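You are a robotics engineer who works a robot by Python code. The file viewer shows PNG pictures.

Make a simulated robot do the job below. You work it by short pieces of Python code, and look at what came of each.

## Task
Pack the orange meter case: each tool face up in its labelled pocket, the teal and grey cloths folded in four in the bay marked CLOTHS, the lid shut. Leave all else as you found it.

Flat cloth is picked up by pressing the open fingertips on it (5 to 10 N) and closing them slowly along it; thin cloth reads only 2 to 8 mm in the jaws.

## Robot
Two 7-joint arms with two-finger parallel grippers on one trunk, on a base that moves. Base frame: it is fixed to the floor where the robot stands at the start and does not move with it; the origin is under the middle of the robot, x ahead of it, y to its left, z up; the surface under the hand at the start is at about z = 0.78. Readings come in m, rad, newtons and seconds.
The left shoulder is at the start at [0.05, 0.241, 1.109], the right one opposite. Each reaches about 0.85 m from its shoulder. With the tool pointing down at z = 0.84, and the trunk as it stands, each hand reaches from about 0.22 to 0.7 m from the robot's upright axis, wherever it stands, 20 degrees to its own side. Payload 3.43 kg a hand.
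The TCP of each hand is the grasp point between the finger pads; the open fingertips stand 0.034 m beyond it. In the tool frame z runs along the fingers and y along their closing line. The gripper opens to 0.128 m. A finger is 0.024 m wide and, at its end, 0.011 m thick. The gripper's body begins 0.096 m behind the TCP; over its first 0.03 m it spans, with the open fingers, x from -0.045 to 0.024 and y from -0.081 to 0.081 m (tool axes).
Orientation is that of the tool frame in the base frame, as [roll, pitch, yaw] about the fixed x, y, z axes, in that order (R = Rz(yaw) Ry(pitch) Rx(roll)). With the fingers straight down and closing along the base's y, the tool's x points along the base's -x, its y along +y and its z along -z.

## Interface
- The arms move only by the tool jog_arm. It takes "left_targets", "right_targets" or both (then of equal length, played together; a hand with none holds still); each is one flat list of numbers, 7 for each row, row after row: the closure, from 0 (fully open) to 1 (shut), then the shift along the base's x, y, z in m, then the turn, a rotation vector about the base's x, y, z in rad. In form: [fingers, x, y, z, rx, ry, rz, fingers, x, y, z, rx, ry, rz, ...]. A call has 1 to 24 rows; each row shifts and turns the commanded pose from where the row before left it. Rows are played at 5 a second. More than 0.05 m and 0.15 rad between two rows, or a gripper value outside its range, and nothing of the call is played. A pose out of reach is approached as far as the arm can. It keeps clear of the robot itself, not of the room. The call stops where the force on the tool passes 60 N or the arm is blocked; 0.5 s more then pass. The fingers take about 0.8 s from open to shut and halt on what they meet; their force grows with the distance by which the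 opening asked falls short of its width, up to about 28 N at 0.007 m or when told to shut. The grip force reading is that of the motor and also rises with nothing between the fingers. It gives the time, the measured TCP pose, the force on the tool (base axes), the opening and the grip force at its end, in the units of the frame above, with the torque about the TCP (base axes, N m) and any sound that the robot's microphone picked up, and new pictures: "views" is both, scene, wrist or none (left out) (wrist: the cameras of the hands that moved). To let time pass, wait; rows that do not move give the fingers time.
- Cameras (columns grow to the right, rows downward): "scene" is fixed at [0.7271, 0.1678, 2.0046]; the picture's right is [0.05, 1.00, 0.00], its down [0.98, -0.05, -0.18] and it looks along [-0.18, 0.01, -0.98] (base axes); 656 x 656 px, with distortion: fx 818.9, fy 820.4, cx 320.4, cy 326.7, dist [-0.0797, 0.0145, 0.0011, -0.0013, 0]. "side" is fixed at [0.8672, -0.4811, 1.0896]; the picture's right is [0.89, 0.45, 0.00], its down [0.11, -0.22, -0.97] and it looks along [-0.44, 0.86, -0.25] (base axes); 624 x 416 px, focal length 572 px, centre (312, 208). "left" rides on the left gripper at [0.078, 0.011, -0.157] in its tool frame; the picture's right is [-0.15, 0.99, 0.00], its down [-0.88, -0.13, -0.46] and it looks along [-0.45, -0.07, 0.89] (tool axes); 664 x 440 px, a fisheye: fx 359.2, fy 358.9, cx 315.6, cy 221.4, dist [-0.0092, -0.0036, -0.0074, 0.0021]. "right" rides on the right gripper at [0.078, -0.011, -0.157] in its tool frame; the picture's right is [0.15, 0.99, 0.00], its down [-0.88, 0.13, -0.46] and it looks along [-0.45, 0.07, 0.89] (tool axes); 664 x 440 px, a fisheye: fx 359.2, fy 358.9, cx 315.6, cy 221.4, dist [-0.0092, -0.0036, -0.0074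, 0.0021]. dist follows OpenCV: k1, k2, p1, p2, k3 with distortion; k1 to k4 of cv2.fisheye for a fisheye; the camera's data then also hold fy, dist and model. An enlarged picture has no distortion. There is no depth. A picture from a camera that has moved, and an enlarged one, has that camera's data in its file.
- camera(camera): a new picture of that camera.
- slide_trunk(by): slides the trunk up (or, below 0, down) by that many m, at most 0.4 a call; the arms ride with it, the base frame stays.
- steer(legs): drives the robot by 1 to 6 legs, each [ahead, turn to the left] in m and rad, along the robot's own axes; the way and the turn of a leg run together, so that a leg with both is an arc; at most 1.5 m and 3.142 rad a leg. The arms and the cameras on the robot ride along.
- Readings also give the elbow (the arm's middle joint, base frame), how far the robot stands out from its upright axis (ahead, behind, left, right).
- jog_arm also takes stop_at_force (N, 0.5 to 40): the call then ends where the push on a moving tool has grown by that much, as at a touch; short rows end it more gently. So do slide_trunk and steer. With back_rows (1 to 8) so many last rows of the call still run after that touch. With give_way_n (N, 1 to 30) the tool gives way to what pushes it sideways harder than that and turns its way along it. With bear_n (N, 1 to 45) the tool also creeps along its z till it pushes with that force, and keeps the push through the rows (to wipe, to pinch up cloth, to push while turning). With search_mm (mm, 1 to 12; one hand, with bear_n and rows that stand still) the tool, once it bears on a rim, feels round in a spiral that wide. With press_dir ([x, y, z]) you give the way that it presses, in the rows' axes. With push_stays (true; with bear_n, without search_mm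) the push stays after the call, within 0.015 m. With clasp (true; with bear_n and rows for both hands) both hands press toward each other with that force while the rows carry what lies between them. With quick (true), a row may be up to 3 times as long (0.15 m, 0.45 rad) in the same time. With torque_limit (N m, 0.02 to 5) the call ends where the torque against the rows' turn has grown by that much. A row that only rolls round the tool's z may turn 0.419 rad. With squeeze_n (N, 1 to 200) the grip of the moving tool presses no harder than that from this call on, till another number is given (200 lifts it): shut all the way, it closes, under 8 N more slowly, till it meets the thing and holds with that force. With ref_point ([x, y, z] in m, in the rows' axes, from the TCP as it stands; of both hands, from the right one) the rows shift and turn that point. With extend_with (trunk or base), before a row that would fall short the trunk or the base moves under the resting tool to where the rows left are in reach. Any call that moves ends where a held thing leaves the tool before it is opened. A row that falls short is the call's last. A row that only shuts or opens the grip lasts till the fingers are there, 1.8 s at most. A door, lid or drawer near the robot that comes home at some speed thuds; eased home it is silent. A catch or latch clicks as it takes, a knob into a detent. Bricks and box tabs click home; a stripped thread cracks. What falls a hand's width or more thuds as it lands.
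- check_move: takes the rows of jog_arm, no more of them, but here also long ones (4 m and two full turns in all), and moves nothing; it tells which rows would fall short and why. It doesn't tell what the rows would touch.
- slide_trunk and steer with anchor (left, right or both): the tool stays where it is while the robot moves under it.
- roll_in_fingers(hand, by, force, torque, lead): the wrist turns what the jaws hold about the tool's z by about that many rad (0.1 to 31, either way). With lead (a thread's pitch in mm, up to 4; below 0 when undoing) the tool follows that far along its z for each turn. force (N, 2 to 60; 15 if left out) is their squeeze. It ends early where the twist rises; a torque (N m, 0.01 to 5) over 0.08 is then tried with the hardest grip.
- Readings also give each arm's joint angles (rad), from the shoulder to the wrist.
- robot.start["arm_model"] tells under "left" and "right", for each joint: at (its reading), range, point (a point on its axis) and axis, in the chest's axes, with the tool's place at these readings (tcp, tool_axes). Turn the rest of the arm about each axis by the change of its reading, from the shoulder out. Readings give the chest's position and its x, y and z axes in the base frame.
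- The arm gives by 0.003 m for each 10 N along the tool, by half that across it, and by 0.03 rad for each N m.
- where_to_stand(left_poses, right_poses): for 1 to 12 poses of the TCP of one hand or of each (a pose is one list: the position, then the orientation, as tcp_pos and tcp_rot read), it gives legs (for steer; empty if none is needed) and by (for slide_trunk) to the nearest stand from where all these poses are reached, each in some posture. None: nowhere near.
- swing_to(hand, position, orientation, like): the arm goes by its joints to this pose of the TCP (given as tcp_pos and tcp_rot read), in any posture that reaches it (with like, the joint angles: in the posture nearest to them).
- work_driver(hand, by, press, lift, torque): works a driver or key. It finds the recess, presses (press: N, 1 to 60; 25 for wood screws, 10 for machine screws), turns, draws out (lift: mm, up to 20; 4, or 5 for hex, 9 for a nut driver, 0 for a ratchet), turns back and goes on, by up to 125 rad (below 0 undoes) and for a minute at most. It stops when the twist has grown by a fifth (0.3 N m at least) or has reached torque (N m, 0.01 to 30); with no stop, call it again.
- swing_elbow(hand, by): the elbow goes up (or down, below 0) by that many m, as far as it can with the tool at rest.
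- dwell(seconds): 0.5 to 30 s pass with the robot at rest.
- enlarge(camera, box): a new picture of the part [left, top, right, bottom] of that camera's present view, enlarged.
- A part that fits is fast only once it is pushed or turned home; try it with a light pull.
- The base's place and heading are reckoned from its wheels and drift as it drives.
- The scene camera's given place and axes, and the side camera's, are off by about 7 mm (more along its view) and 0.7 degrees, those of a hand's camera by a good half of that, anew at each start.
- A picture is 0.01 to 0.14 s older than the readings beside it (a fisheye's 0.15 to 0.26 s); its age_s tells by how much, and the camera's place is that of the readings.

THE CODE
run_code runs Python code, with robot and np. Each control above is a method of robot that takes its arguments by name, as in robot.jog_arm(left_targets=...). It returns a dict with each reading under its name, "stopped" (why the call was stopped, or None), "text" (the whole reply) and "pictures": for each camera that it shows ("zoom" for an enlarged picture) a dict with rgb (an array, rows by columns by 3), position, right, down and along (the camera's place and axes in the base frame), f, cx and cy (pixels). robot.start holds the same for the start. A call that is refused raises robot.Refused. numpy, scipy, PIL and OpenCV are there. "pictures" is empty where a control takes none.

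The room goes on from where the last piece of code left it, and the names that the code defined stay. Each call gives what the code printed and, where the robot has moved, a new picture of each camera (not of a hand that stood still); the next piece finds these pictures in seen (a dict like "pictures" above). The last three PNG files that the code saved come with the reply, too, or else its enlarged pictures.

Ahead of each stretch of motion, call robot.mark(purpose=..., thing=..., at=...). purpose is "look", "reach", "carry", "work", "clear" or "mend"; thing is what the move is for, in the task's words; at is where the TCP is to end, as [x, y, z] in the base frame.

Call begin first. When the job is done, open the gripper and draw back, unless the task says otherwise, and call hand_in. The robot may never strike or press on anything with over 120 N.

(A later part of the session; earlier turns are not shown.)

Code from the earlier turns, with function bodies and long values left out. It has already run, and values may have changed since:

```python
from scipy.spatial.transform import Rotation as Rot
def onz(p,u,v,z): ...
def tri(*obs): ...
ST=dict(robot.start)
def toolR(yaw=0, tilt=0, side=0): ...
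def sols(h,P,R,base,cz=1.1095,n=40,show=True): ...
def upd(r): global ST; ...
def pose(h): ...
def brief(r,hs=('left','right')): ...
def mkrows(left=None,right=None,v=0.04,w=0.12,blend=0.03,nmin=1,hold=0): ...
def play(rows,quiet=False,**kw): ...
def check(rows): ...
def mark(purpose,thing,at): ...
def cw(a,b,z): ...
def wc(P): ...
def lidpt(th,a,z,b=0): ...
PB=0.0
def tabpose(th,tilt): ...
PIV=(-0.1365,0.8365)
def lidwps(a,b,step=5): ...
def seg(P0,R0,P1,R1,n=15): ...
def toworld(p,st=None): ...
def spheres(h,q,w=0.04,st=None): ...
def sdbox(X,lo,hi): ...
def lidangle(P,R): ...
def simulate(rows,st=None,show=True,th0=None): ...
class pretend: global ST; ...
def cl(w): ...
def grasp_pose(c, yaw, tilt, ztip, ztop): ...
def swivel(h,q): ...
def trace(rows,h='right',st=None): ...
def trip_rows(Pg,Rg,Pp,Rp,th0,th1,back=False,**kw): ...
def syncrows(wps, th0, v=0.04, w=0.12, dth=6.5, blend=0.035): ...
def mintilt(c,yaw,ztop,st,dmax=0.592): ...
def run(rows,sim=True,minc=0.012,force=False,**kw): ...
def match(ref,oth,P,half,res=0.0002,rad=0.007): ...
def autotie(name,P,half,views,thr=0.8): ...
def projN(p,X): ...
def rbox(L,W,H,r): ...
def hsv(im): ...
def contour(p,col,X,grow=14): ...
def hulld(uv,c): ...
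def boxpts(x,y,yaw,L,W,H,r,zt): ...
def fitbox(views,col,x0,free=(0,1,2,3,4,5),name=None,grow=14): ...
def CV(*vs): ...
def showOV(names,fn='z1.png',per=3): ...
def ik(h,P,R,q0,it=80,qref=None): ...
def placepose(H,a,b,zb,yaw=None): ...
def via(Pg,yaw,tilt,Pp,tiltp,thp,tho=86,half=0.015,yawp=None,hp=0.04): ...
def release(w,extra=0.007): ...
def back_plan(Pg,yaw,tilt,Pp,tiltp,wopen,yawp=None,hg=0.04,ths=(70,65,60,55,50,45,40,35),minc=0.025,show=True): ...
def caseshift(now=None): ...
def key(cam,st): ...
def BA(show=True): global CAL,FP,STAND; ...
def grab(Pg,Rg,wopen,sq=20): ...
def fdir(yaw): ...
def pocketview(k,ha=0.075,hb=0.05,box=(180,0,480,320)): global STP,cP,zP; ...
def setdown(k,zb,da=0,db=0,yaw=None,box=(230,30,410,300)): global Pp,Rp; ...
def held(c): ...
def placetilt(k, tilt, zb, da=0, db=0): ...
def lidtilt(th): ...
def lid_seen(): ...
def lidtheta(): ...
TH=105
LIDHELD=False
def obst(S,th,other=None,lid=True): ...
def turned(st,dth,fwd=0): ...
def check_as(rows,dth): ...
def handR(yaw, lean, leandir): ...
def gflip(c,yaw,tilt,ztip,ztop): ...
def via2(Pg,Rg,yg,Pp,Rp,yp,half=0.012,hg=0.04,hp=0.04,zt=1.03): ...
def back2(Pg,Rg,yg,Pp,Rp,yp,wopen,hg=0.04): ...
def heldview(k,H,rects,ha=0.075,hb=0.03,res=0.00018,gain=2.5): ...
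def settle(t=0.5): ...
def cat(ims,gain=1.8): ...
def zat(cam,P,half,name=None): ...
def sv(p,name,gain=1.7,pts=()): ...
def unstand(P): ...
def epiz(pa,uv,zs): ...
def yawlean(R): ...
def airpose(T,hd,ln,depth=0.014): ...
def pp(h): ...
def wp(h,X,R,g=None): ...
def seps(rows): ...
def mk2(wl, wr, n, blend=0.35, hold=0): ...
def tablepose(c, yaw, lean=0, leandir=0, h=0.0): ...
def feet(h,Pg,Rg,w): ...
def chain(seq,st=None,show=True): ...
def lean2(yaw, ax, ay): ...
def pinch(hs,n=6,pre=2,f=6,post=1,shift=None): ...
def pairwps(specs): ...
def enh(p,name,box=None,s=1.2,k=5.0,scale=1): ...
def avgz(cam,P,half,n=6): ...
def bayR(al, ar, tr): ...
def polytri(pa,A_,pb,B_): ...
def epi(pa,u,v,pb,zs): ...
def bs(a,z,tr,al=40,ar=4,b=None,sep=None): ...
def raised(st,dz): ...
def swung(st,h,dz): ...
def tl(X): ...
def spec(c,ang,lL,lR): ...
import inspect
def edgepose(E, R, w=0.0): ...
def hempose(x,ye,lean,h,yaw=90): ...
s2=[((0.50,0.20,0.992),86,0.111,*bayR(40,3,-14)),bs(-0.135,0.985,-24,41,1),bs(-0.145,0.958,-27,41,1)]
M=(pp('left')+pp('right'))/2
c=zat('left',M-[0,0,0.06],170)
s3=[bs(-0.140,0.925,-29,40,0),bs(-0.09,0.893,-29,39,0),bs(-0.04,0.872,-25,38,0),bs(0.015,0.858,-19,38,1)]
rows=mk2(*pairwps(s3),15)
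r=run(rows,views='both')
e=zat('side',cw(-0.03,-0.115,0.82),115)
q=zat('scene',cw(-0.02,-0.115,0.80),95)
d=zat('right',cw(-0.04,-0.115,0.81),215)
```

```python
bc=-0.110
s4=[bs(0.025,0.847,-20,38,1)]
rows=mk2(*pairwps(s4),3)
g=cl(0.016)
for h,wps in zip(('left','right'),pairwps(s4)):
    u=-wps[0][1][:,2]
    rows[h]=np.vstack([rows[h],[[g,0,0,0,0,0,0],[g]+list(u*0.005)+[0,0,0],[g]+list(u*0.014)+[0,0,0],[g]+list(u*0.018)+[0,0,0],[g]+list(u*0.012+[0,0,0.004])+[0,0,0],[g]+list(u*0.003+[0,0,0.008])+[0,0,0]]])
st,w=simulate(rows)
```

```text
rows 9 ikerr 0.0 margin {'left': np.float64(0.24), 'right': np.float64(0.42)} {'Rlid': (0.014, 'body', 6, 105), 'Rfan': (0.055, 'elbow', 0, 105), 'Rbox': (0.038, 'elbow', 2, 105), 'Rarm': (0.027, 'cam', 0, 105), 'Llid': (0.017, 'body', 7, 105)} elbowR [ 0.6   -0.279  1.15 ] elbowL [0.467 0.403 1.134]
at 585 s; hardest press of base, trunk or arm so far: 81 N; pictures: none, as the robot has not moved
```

```python
mark('carry','grey cloth',pairwps(s4)[0][-1][0])
r=run({h:a[:3] for h,a in rows.items()},views='none')
if not r['stopped']:
    mark('clear','grey cloth',pose('left')[0]+rows['left'][3:,1:4].sum(0))
    r=run({h:a[3:] for h,a in rows.items()},views='both')
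e=zat('side',cw(-0.02,-0.115,0.82),115); sv(e,'z1.png',1.8)
q=zat('scene',cw(-0.02,-0.115,0.80),95); sv(q,'z2.png',1.5)
c=zat('left',cw(-0.02,-0.115,0.81),170); sv(c,'z3.png',1.7)
```

```text
rows 3 ikerr 0.0 margin {'left': np.float64(0.24), 'right': np.float64(0.56)} {'Rlid': (0.018, 'body', 2, 105), 'Rfan': (0.055, 'elbow', 0, 105), 'Rbox': (0.038, 'elbow', 2, 105), 'Rarm': (0.027, 'cam', 0, 105), 'Llid': (0.019, 'body', 2, 105)} elbowR [ 0.599 -0.277  1.129] elbowL [0.466 0.392 1.109]
t 585.8 stopped: None
  left [0.6477 0.1177 0.8535] z [-0.32 -0.6  -0.74] F [0.1, -2.9, 1.3] w 0.0037 g 28.6 elbow [0.466, 0.393, 1.108] q [ 1.44 -0.16 -1.86  0.77 -0.71  1.32 -1.19]
  right [0.6333 0.0008 0.8436] z [-0.34  0.05 -0.94] F [-1.8, 0.3, 2.4] w 0.0037 g 28.4 elbow [0.597, -0.281, 1.129] q [ 1.44  1.05 -1.7   1.88 -1.36  1.44 -0.3 ]
   ["left joints allow a turn about the tool's z of: [1.92, -4.189]", "right joints allow a turn about the tool's z of: [3.316, -2.618]", 'hardest press of base, trunk or arm so far: 81 N', 'stops so far: 1']
rows 6 ikerr 0.0 margin {'left': np.float64(0.25), 'right': np.float64(0.42)} {'Rlid': (0.015, 'body', 4, 105), 'Rfan': (0.059, 'elbow', 0, 105), 'Rbox': (0.038, 'elbow', 0, 105), 'Rarm': (0.029, 'cam', 0, 105), 'Llid': (0.017, 'body', 3, 105)} elbowR [ 0.6   -0.279  1.15 ] elbowL [0.466 0.406 1.134]
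t 588.1 stopped: None
  left [0.6647 0.149  0.9039] z [-0.32 -0.59 -0.74] F [0.0, -1.3, 0.8] w 0.0158 g 0.0 elbow [0.467, 0.404, 1.133] q [ 1.52 -0.12 -1.81  0.73 -0.69  1.44 -1.19]
  right [ 0.6515 -0.0024  0.9048] z [-0.34  0.05 -0.94] F [-1.4, 0.0, -0.3] w 0.0158 g 0.1 elbow [0.597, -0.283, 1.148] q [ 1.54  1.06 -1.62  1.85 -1.27  1.59 -0.31]
   ["left joints allow a turn about the tool's z of: [1.92, -4.363]", "right joints allow a turn about the tool's z of: [3.316, -2.618]", 'hardest press of base, trunk or arm so far: 81 N', 'stops so far: 1']
at 588 s; hardest press of base, trunk or arm so far: 81 N; pictures: scene, right, left, side, z1.png, z2.png, z3.png
```

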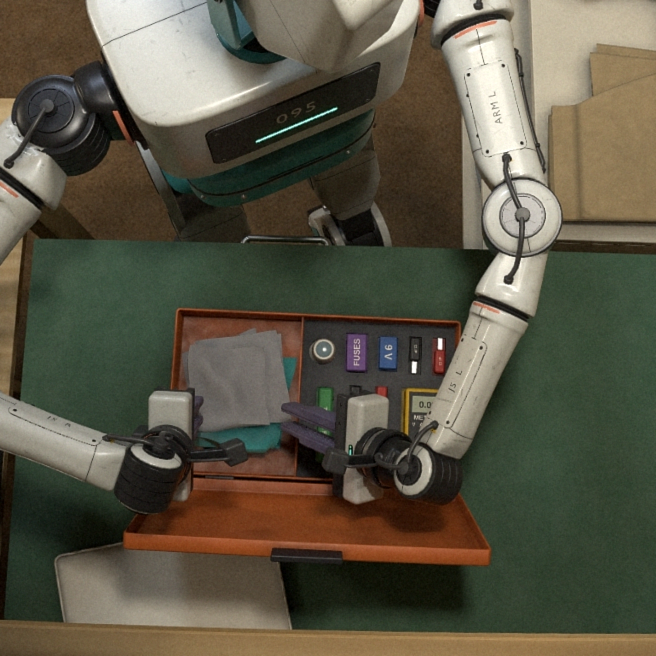

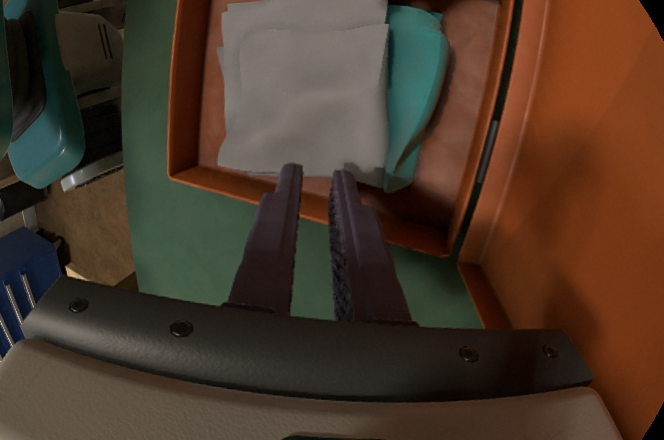

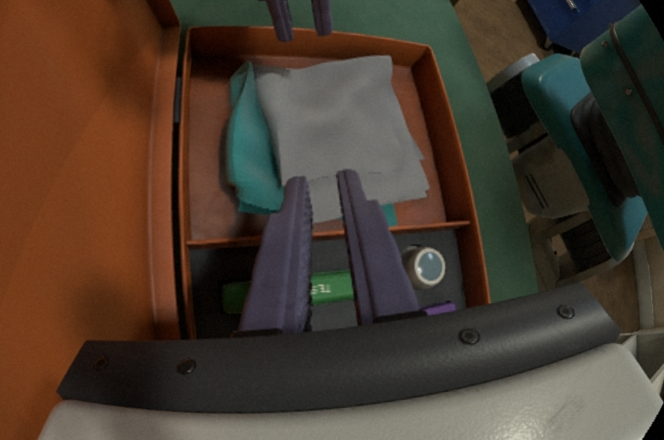

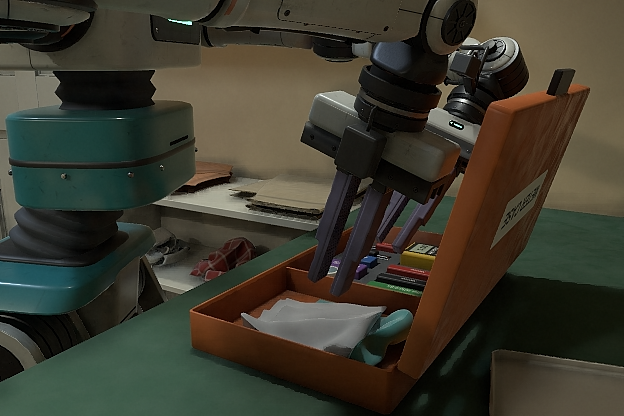

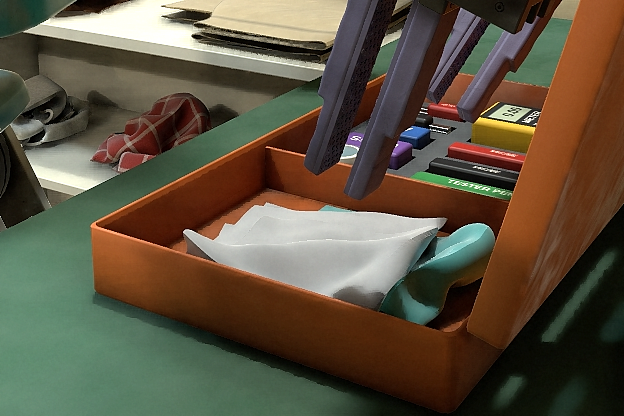

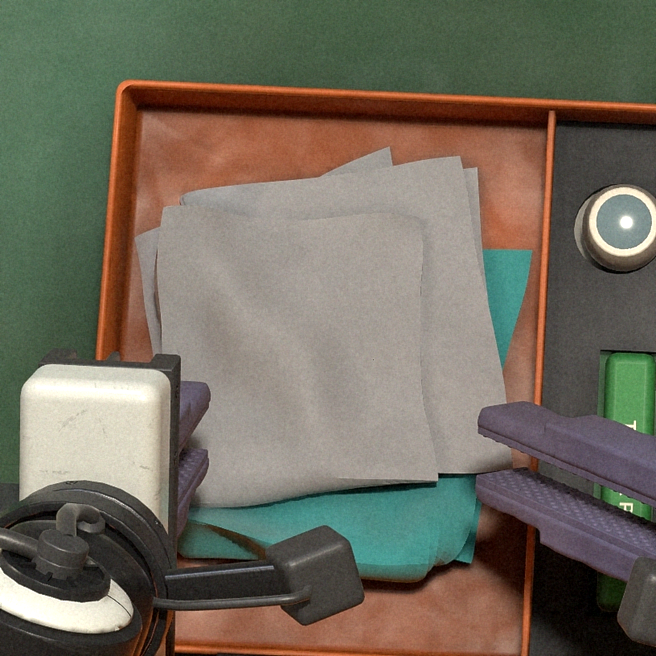

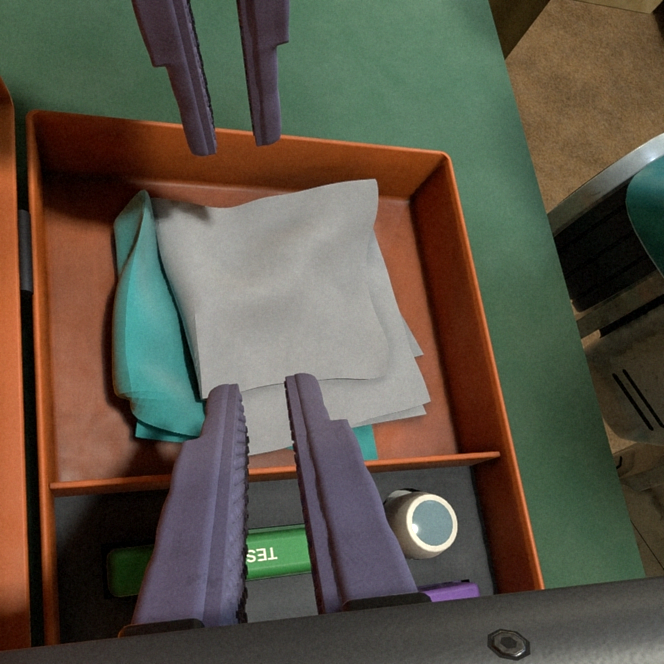

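```python
for k,o in {'spine tip':((e,185,230),(q,163,207),(c,377,180)),'crease hem':((e,437,229),(q,438,480),(c,202,398))}.items():
    X,er=tri(*o); print(k,np.round(wc(X),3),er)
cs=np.array([onz(q,*v,0.79) for v in((388,148),(460,157),(478,169),(420,218))]); print(np.round([wc(x) for x in cs],3), max(np.linalg.norm(a-b) for a in cs for b in cs).round(3))
print(TH,LIDHELD)
```

```text
spine tip [-0.066 -0.186  0.828] [0.0017, 0.0004, 0.0021]
crease hem [ 0.043 -0.065  0.807] [0.0008, 0.0012, 0.0016]
[[-0.102 -0.095  0.79 ]
 [-0.099 -0.063  0.79 ]
 [-0.094 -0.055  0.79 ]
 [-0.071 -0.079  0.79 ]] 0.041
105 False
at 588 s; hardest press of base, trunk or arm so far: 81 N; pictures: none, as the robot has not moved
```

```python
src=inspect.getsource(simulate).replace("def simulate(","def simulate(").replace("th=lidangle(*cur['left'][:2]) if LIDHELD else","th=lidangle(*cur[LIDHAND][:2]) if LIDHELD else").replace("(('R',SR,SL,True),('L',SL,None,not LIDHELD))","(('R',SR,SL,not(LIDHELD and LIDHAND=='right')),('L',SL,None,not(LIDHELD and LIDHAND=='left')))")
LIDHAND='right'; exec(src)
print(PB)
for th in(105,80,50,20,0):
    P,R=tabpose(th,lidtilt(th)); print(th,P.round(3))
    sols('right',P,R,ST['robot x, y, heading'],ST['chest position'][2],n=25,show=3)
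T=lidpt(105,*PIV,PB)
a=zat('scene',T,70); sv(a,'z1.png',1.5,pts=[lidpt(105,*PIV,PB+s*0.04) for s in(-1,1)])
b=zat('side',T,50); sv(b,'z2.png',1.8,pts=[lidpt(105,*PIV,PB+s*0.04) for s in(-1,1)])
```

```text
0.0
105 [0.817 0.152 1.096]
[ 2.24  0.39 -2.09  1.4  -1.32  1.38 -1.81] [ 0.6  -0.11  1.33] 0.47
[ 1.98  0.47 -1.68  1.4  -1.62  1.64 -1.78] [ 0.63 -0.12  1.26] 0.37
[ 1.92  0.47 -1.6   1.4   1.46 -1.68  1.36] [ 0.64 -0.12  1.25] 0.32
80 [0.708 0.161 1.107]
[ 2.18  0.46 -1.8   1.63 -1.29  1.61 -1.57] [ 0.61 -0.13  1.31] 0.4
[ 2.16  0.47 -1.76  1.63  1.83 -1.63  1.58] [ 0.61 -0.13  1.31] 0.38
[ 2.    0.48 -1.55  1.63  1.7  -1.77  1.61] [ 0.63 -0.13  1.27] 0.23
50 [0.581 0.172 1.055]
[ 2.24  0.34 -1.78  2.07  1.83 -1.5   2.1 ] [ 0.59 -0.1   1.34] 0.45
[ 2.15  0.36 -1.69  2.07 -1.36  1.6  -1.02] [ 0.61 -0.1   1.31] 0.41
[ 1.78  0.34 -1.34  2.07  1.58 -1.95  2.16] [ 0.64 -0.08  1.22] 0.06
20 [0.501 0.178 0.949]
[ 2.11  0.15 -1.88  2.22  1.71 -1.3   2.44] [ 0.6  -0.03  1.31] 0.3
[ 2.2   0.12 -1.95  2.22 -1.38  1.2  -0.72] [ 0.59 -0.03  1.33] 0.3
[ 1.77  0.21 -1.64  2.22  1.54 -1.65  2.46] [ 0.64 -0.04  1.21] 0.29
0 [0.484 0.18  0.861]
[ 1.69  0.17 -1.88  2.19  1.39 -1.4   2.51] [ 0.64 -0.02  1.18] 0.32
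[ 2.15 -0.06 -2.2   2.19 -1.51  0.88 -0.6 ] [0.57 0.02 1.31] 0.32
[ 1.27  0.24 -1.56  2.19  1.17 -1.82  2.39] [ 0.63 -0.05  1.06] 0.19
at 588 s; hardest press of base, trunk or arm so far: 81 N; pictures: z1.png, z2.png
```

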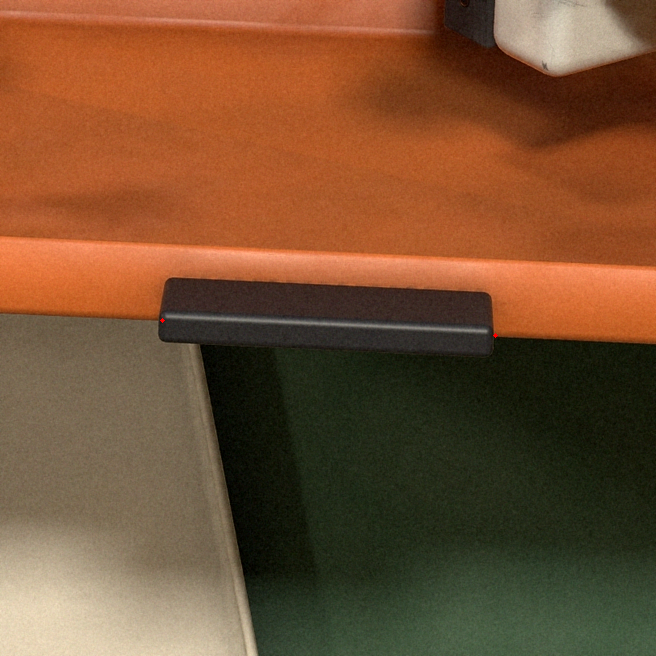

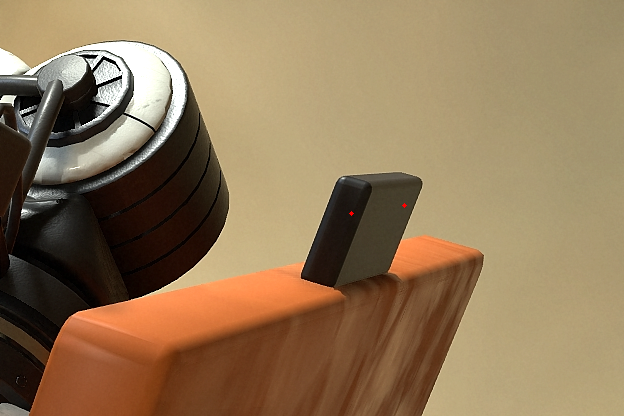

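```python
Pt,Rt=tabpose(105,lidtilt(105)); print(lidtilt(105))
go_=cl(0.108)
wr=[(np.array([0.635,0.015,1.0]),lean2(-78,-6,2),cl(0.04)),(np.array([0.70,0.10,1.115]),toolR(-30,14),cl(0.09)),(Pt-Rt[:,2]*0.03+[-0.02,0,0],Rt,go_),(Pt,Rt,go_)]
wl=[(np.array([0.61,0.27,0.945]),lean2(82,-10,-30),cl(0.04)),(np.array([0.53,0.45,0.955]),lean2(70,0,-14),cl(0.10)),(np.array([0.505,0.50,0.955]),lean2(65,3,-8),0.0),(np.array([0.50,0.505,0.955]),lean2(65,3,-7),0.0)]
rows=mk2(wl,wr,22); st,w=simulate(rows); print(check(rows)[:300])
LIDHELD=True
with pretend(st):
    rows2=mkrows(right=lidwps(105,0),v=0.025); st2,w=simulate(rows2,st)
LIDHELD=False
print(np.round(st['right_joint angles'],2),np.round(st2['right_joint angles'],2))
```

```text
22.88888888888889
rows 22 ikerr 0.0 margin {'left': np.float64(0.35), 'right': np.float64(0.29)} {'Rlid': (0.005, 'finger', 21, 105), 'Rbox': (0.059, 'elbow', 0, 105), 'Llid': (0.029, 'body', 0, 105), 'Llshelf': (0.036, 'elbow', 13, 105)} elbowR [ 0.615 -0.117  1.303] elbowL [0.209 0.644 1.216]
every row is in reach
rows 21 ikerr 0.0 margin {'right': np.float64(0.29)} {'Llshelf': (0.041, 'elbow', 0, 102)} elbowR [0.615 0.004 1.259] elbowL [0.209 0.644 1.216]
[ 2.14  0.43 -1.93  1.4  -1.45  1.48 -1.79] [ 1.94  0.06 -2.07  2.19 -1.63  1.12 -0.6 ]
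at 588 s; hardest press of base, trunk or arm so far: 81 N; pictures: scene, side
```

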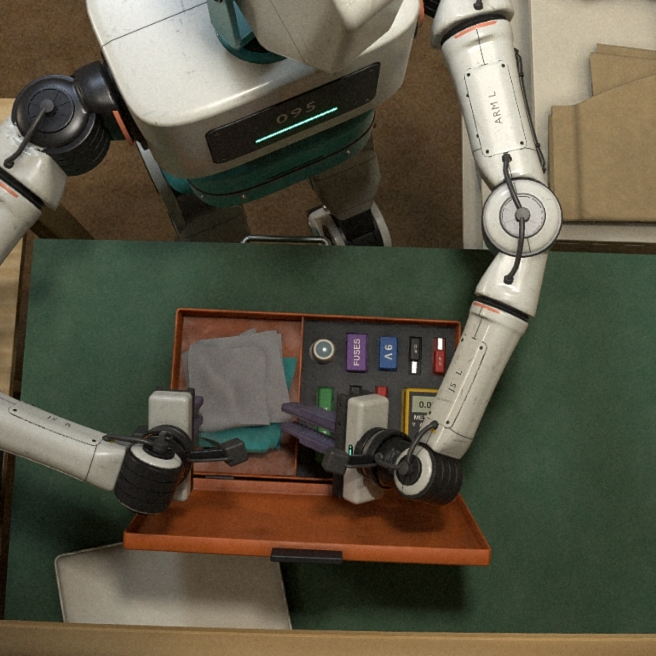

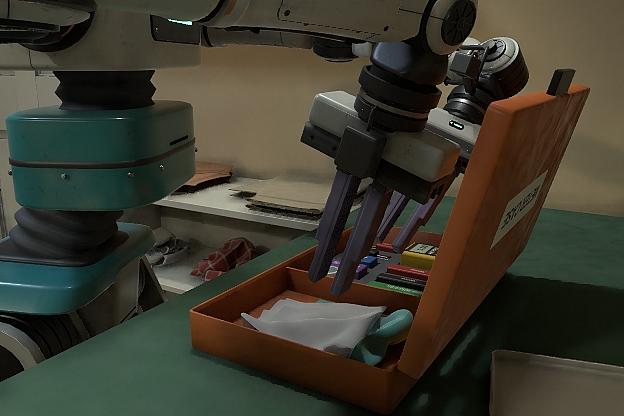

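```python
wl=[(np.array([0.61,0.27,0.935]),lean2(82,-10,-30),cl(0.04)),(np.array([0.545,0.45,0.925]),lean2(70,0,-16),cl(0.10)),(np.array([0.525,0.50,0.92]),lean2(65,3,-11),0.0),(np.array([0.52,0.505,0.92]),lean2(65,3,-10),0.0)]
def longrows(h,wps):
    p,R=pose(h); o=[]
    for w_ in wps: o.append([w_[2]]+list(w_[0]-p)+list(Rot.from_matrix(w_[1]@R.T).as_rotvec())); p,R=w_[0],w_[1]
    return np.array(o,float)
arc=lidwps(105,0,step=10); arc=[(a[0],a[1],cl(0.08)) for a in arc]
lr={'right':longrows('right',wr+arc),'left':longrows('left',wl+[wl[-1]]*len(arc))}
print(check(lr)[:600])
rows=mk2(wl,wr,22); st,w=simulate(rows)
```

```text
every row is in reach
rows 22 ikerr 0.0 margin {'left': np.float64(0.35), 'right': np.float64(0.29)} {'Rlid': (0.005, 'finger', 21, 105), 'Rbox': (0.059, 'elbow', 0, 105), 'Llid': (0.029, 'body', 0, 105), 'Llshelf': (0.049, 'elbow', 12, 105)} elbowR [ 0.615 -0.117  1.303] elbowL [0.227 0.643 1.204]
at 588 s; hardest press of base, trunk or arm so far: 81 N; pictures: scene, side
```

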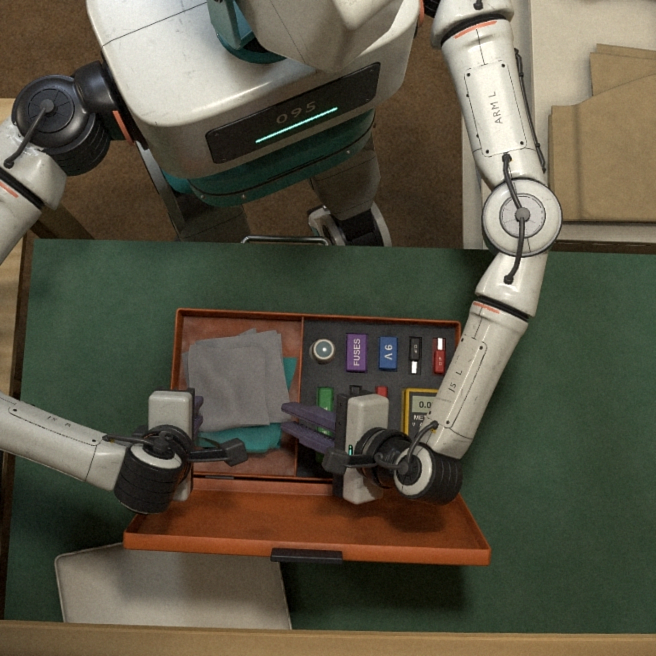

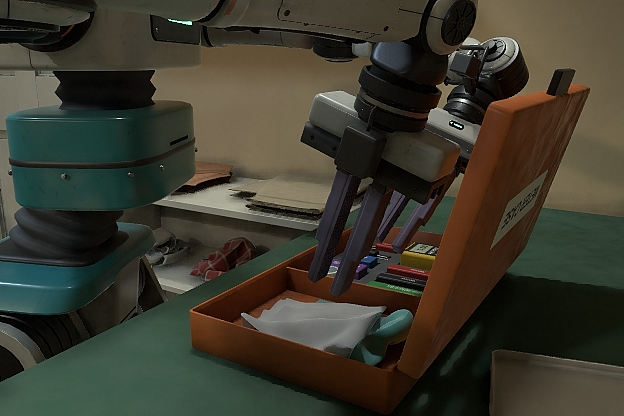

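```python
mark('reach','lid',Pt)
r=run(rows,minc=0.003,views='both')
q=zat('scene',cw(0,0,0.80),165); sv(q,'z1.png',1.5)
b=zat('side',T,60); sv(b,'z2.png',1.8)
d=zat('right',T,150); sv(d,'z3.png',1.5)
```

```text
rows 22 ikerr 0.0 margin {'left': np.float64(0.35), 'right': np.float64(0.29)} {'Rlid': (0.005, 'finger', 21, 105), 'Rbox': (0.059, 'elbow', 0, 105), 'Llid': (0.029, 'body', 0, 105), 'Llshelf': (0.049, 'elbow', 12, 105)} elbowR [ 0.615 -0.117  1.303] elbowL [0.227 0.643 1.204]
t 593.1 stopped: None
  left [0.5206 0.5041 0.9199] z [ 0.05 -0.17 -0.98] F [2.3, -3.5, 2.1] w 0.1278 g 0.1 elbow [0.23, 0.642, 1.207] q [ 1.92  1.   -2.02  1.84 -1.28  1.27 -1.64]
  right [0.8167 0.1511 1.0955] z [ 0.39 -0.03 -0.92] F [-2.4, 0.6, 1.3] w 0.1087 g 0.1 elbow [0.63, -0.125, 1.27] q [ 2.01  0.48 -1.72  1.41 -1.59  1.6  -1.78]
   ["left joints allow a turn about the tool's z of: [1.396, -4.712]", "right joints allow a turn about the tool's z of: [4.712, -1.222]", 'hardest press of base, trunk or arm so far: 81 N', 'stops so far: 1']
at 593 s; hardest press of base, trunk or arm so far: 81 N; pictures: scene, right, left, side, z1.png, z2.png, z3.png
```

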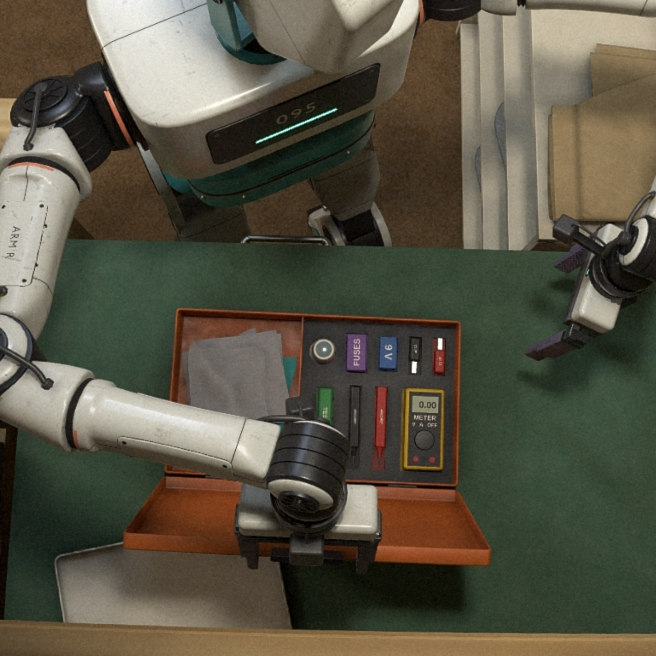

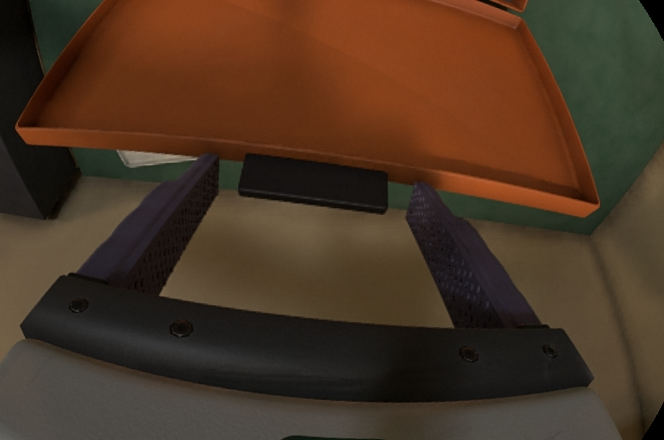

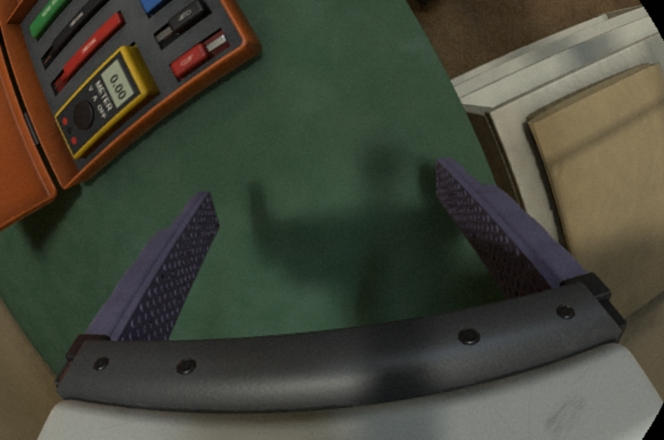

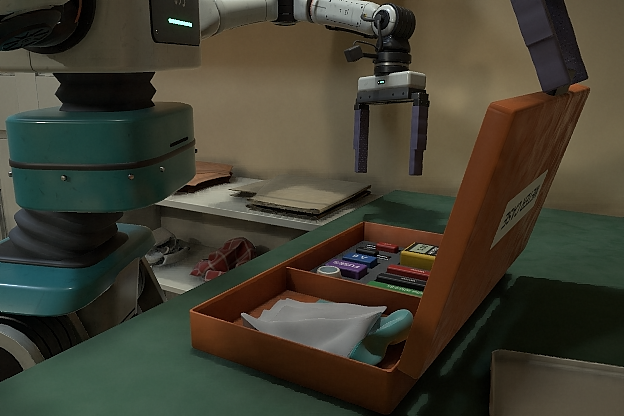

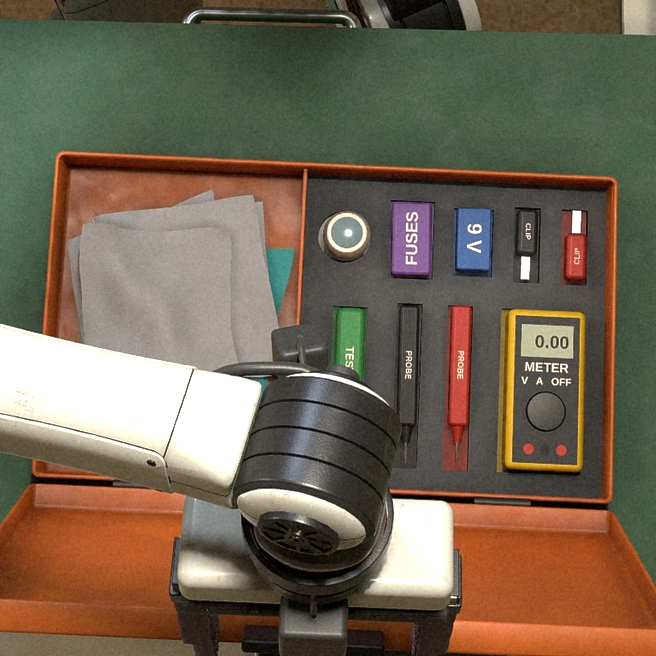

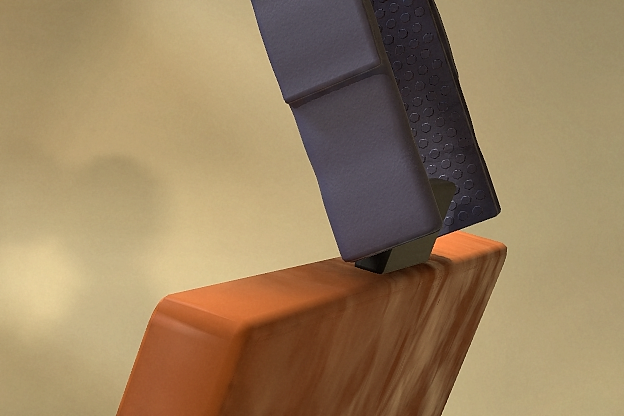

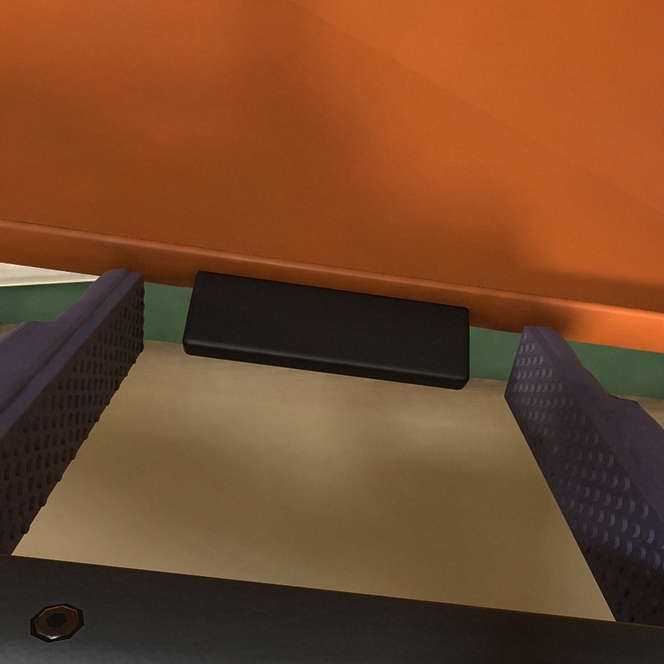

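```python
r=play({'right':np.array([[1.0,0,0,0,0,0,0]],float)},squeeze_n=16,views='none')
assert 0.074<r['right_width']<0.083
LIDHELD=True
wps=lidwps(105,50)
mark('work','lid',tabpose(0,lidtilt(0))[0])
rows=mkrows(right=wps,v=0.022)
r=run(rows,views='both')
b=zat('side',lidpt(50,*PIV,PB),60); sv(b,'z2.png',1.8)
d=zat('right',lidpt(50,*PIV,PB),150); sv(d,'z3.png',1.5)
```

```text
t 595.2 stopped: None
  right [0.8167 0.1502 1.0953] z [ 0.39 -0.03 -0.92] F [-2.4, -1.2, 0.7] w 0.0798 g 13.9 elbow [0.63, -0.125, 1.27] q [ 2.01  0.48 -1.72  1.42 -1.59  1.61 -1.78]
   ["right joints allow a turn about the tool's z of: [4.712, -1.222]", 'hardest press of base, trunk or arm so far: 81 N', 'stops so far: 1']
rows 13 ikerr 0.0 margin {'right': np.float64(0.33)} {'Llshelf': (0.05, 'elbow', 0, 103)} elbowR [ 0.604 -0.096  1.32 ] elbowL [0.229 0.641 1.207]
t 598.3 stopped: None
  right [0.5823 0.1708 1.0543] z [ 0.36 -0.03 -0.93] F [1.8, -4.0, -1.0] w 0.08 g 14.3 elbow [0.615, -0.097, 1.302] q [ 2.11  0.37 -1.64  2.08 -1.38  1.64 -1.01]
   ["right joints allow a turn about the tool's z of: [4.538, -1.92]", 'hardest press of base, trunk or arm so far: 81 N', 'stops so far: 1']
at 598 s; hardest press of base, trunk or arm so far: 81 N; pictures: scene, right, side, z2.png, z3.png
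```

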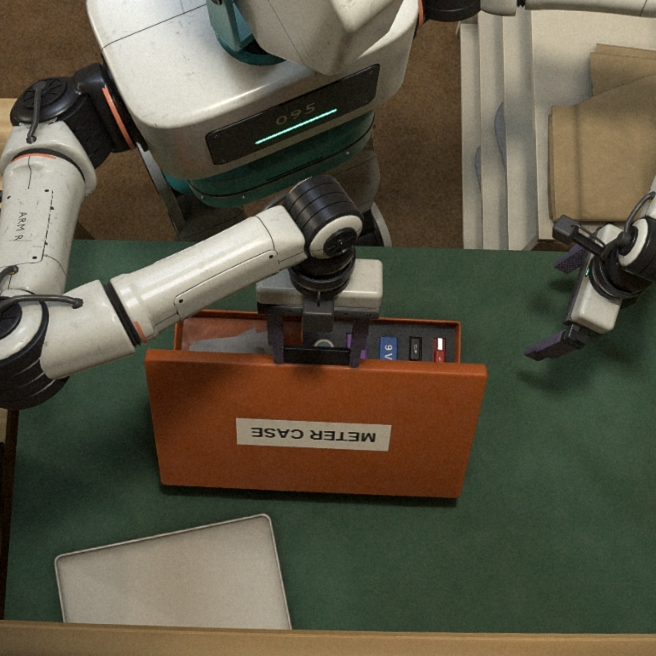

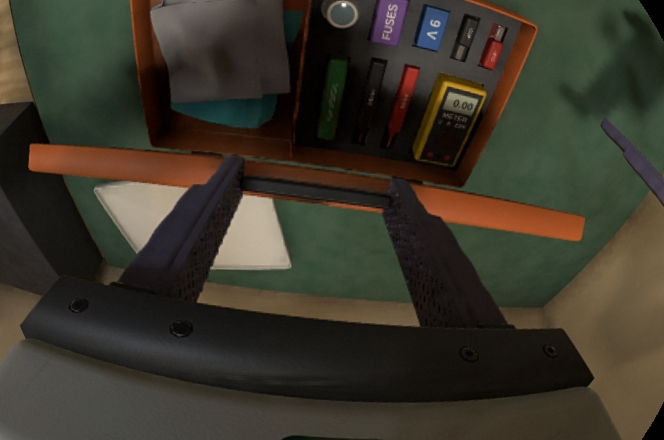

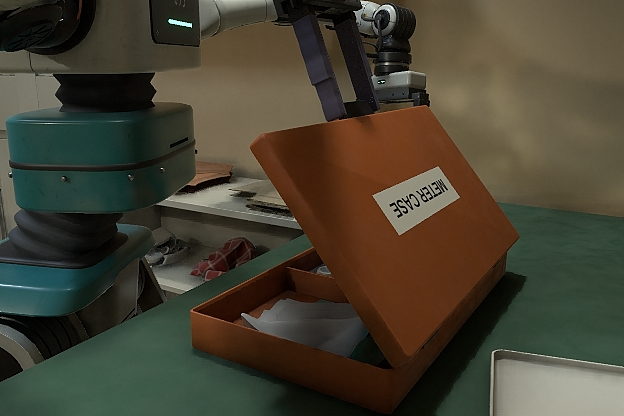

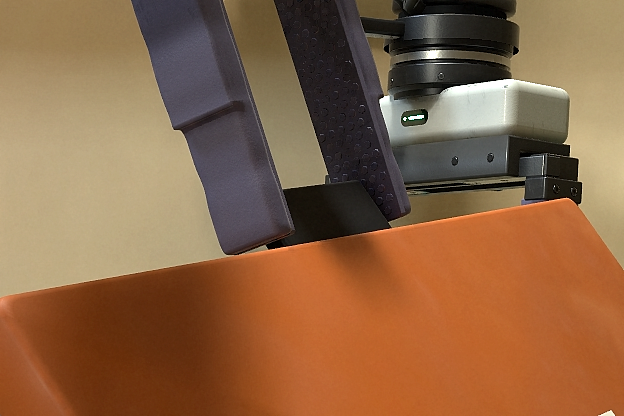

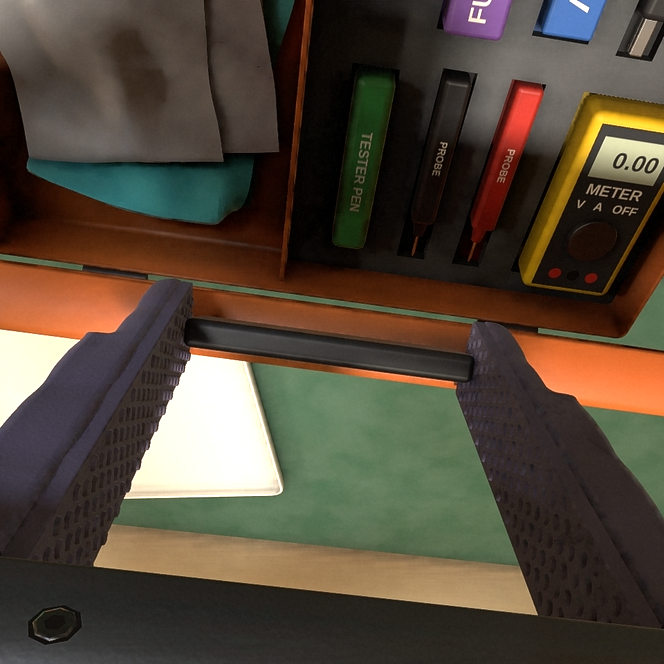

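```python
rows=mkrows(right=lidwps(50,5),v=0.02)
r=run(rows,views='both')
b=zat('side',cw(-0.08,-0.08,0.84),130); sv(b,'z2.png',1.8)
d=zat('right',lidpt(5,*PIV,PB),170); sv(d,'z3.png',1.5)
c=zat('left',cw(-0.10,0.1,0.84),130); sv(c,'z1.png',1.8)
```

```text
rows 12 ikerr 0.0 margin {'right': np.float64(0.29)} {'Llshelf': (0.05, 'elbow', 0, 48)} elbowR [ 0.634 -0.018  1.219] elbowL [0.23  0.641 1.207]
t 601.0 stopped: None
  right [0.4851 0.1805 0.8833] z [ 0.2  -0.02 -0.98] F [1.1, -3.7, 2.2] w 0.08 g 17.4 elbow [0.6339, -0.017, 1.219] q [ 1.81  0.15 -1.88  2.22 -1.66  1.38 -0.61]
   ["right joints allow a turn about the tool's z of: [3.665, -2.269]", 'hardest press of base, trunk or arm so far: 81 N', 'stops so far: 1']
at 601 s; hardest press of base, trunk or arm so far: 81 N; pictures: scene, right, side, z2.png, z3.png, z1.png
```

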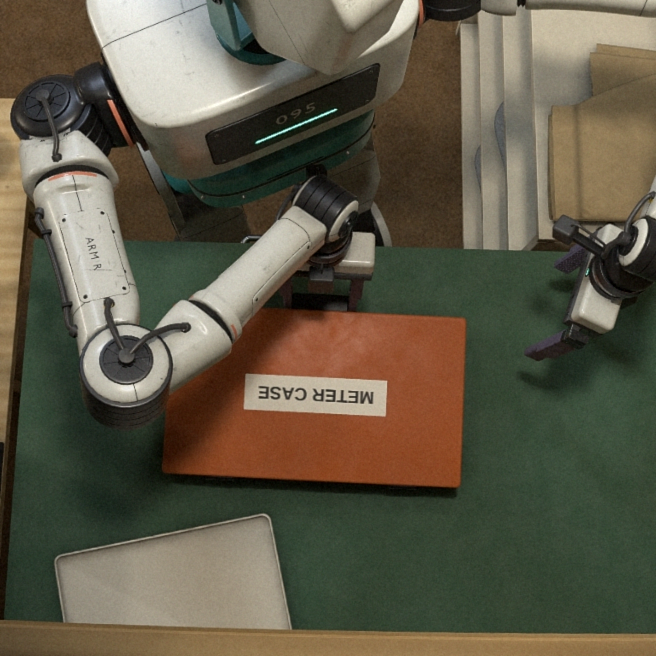

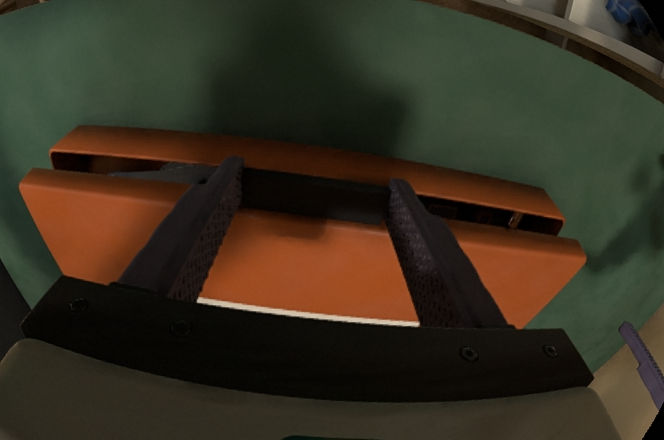

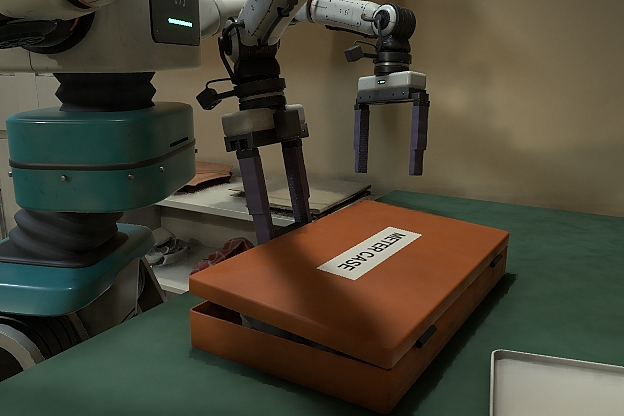

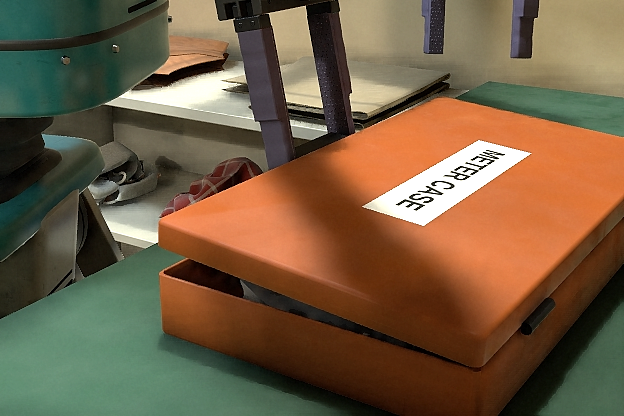

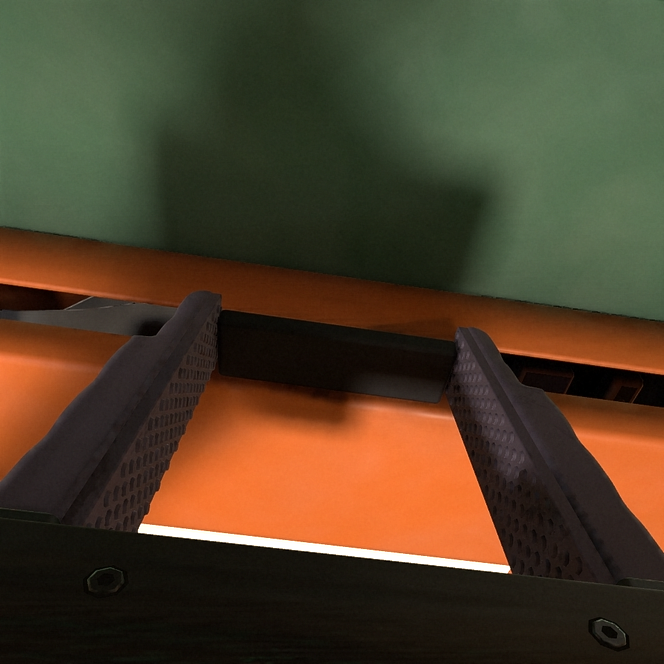

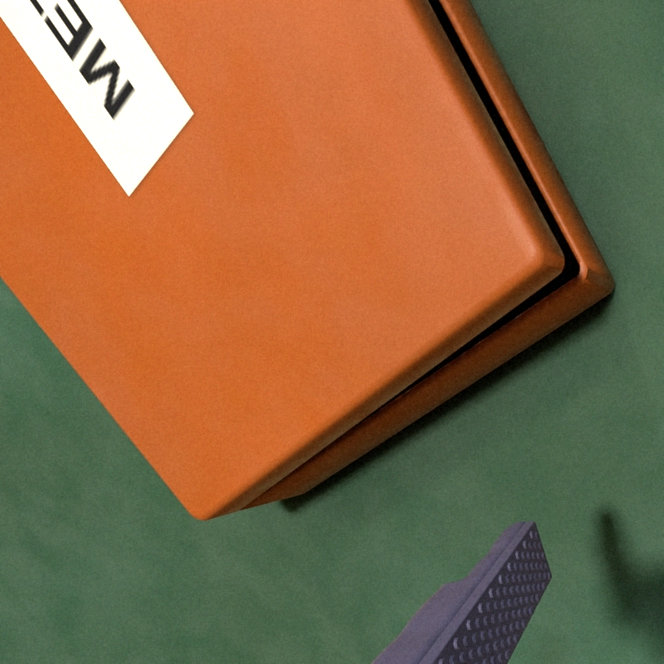

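```python
rows=mkrows(right=[(*tabpose(2,lidtilt(2)),1.0),(*tabpose(-0.7,10),1.0)],v=0.006,nmin=5)
r=run(rows,stop_at_force=7,views='both')
print(lidangle(*pose('right')))
b=zat('side',cw(-0.06,-0.2,0.825),95); sv(b,'z2.png',1.8)
d=zat('right',lidpt(0,*PIV,PB),170); sv(d,'z3.png',1.5)
```

```text
rows 6 ikerr 0.0 margin {'right': np.float64(0.31)} {'Llshelf': (0.05, 'elbow', 5, -1)} elbowR [ 0.637 -0.016  1.201] elbowL [0.23  0.641 1.207]
t 602.9 stopped: stopped in row 6 (right hand): the force on the tool changed by as much as was asked; the commanded pose now lies on the row's line, as far along as the tool got
  right [0.4839 0.1806 0.8633] z [ 0.17 -0.02 -0.98] F [1.7, -1.5, -0.2] w 0.08 g 16.6 elbow [0.637, -0.017, 1.204] q [ 1.76  0.15 -1.92  2.2  -1.71  1.35 -0.62]
   ["right joints allow a turn about the tool's z of: [3.665, -2.269]", 'heard: click', 'hardest press of base, trunk or arm so far: 81 N', 'stops so far: 1', "stopped in row 6 (right hand): the force on the tool changed by as much as was asked; the commanded pose now lies on the row's line, as far along as the tool got"]
0.5853939999675778
at 603 s; hardest press of base, trunk or arm so far: 81 N; pictures: scene, right, side, z2.png, z3.png
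```

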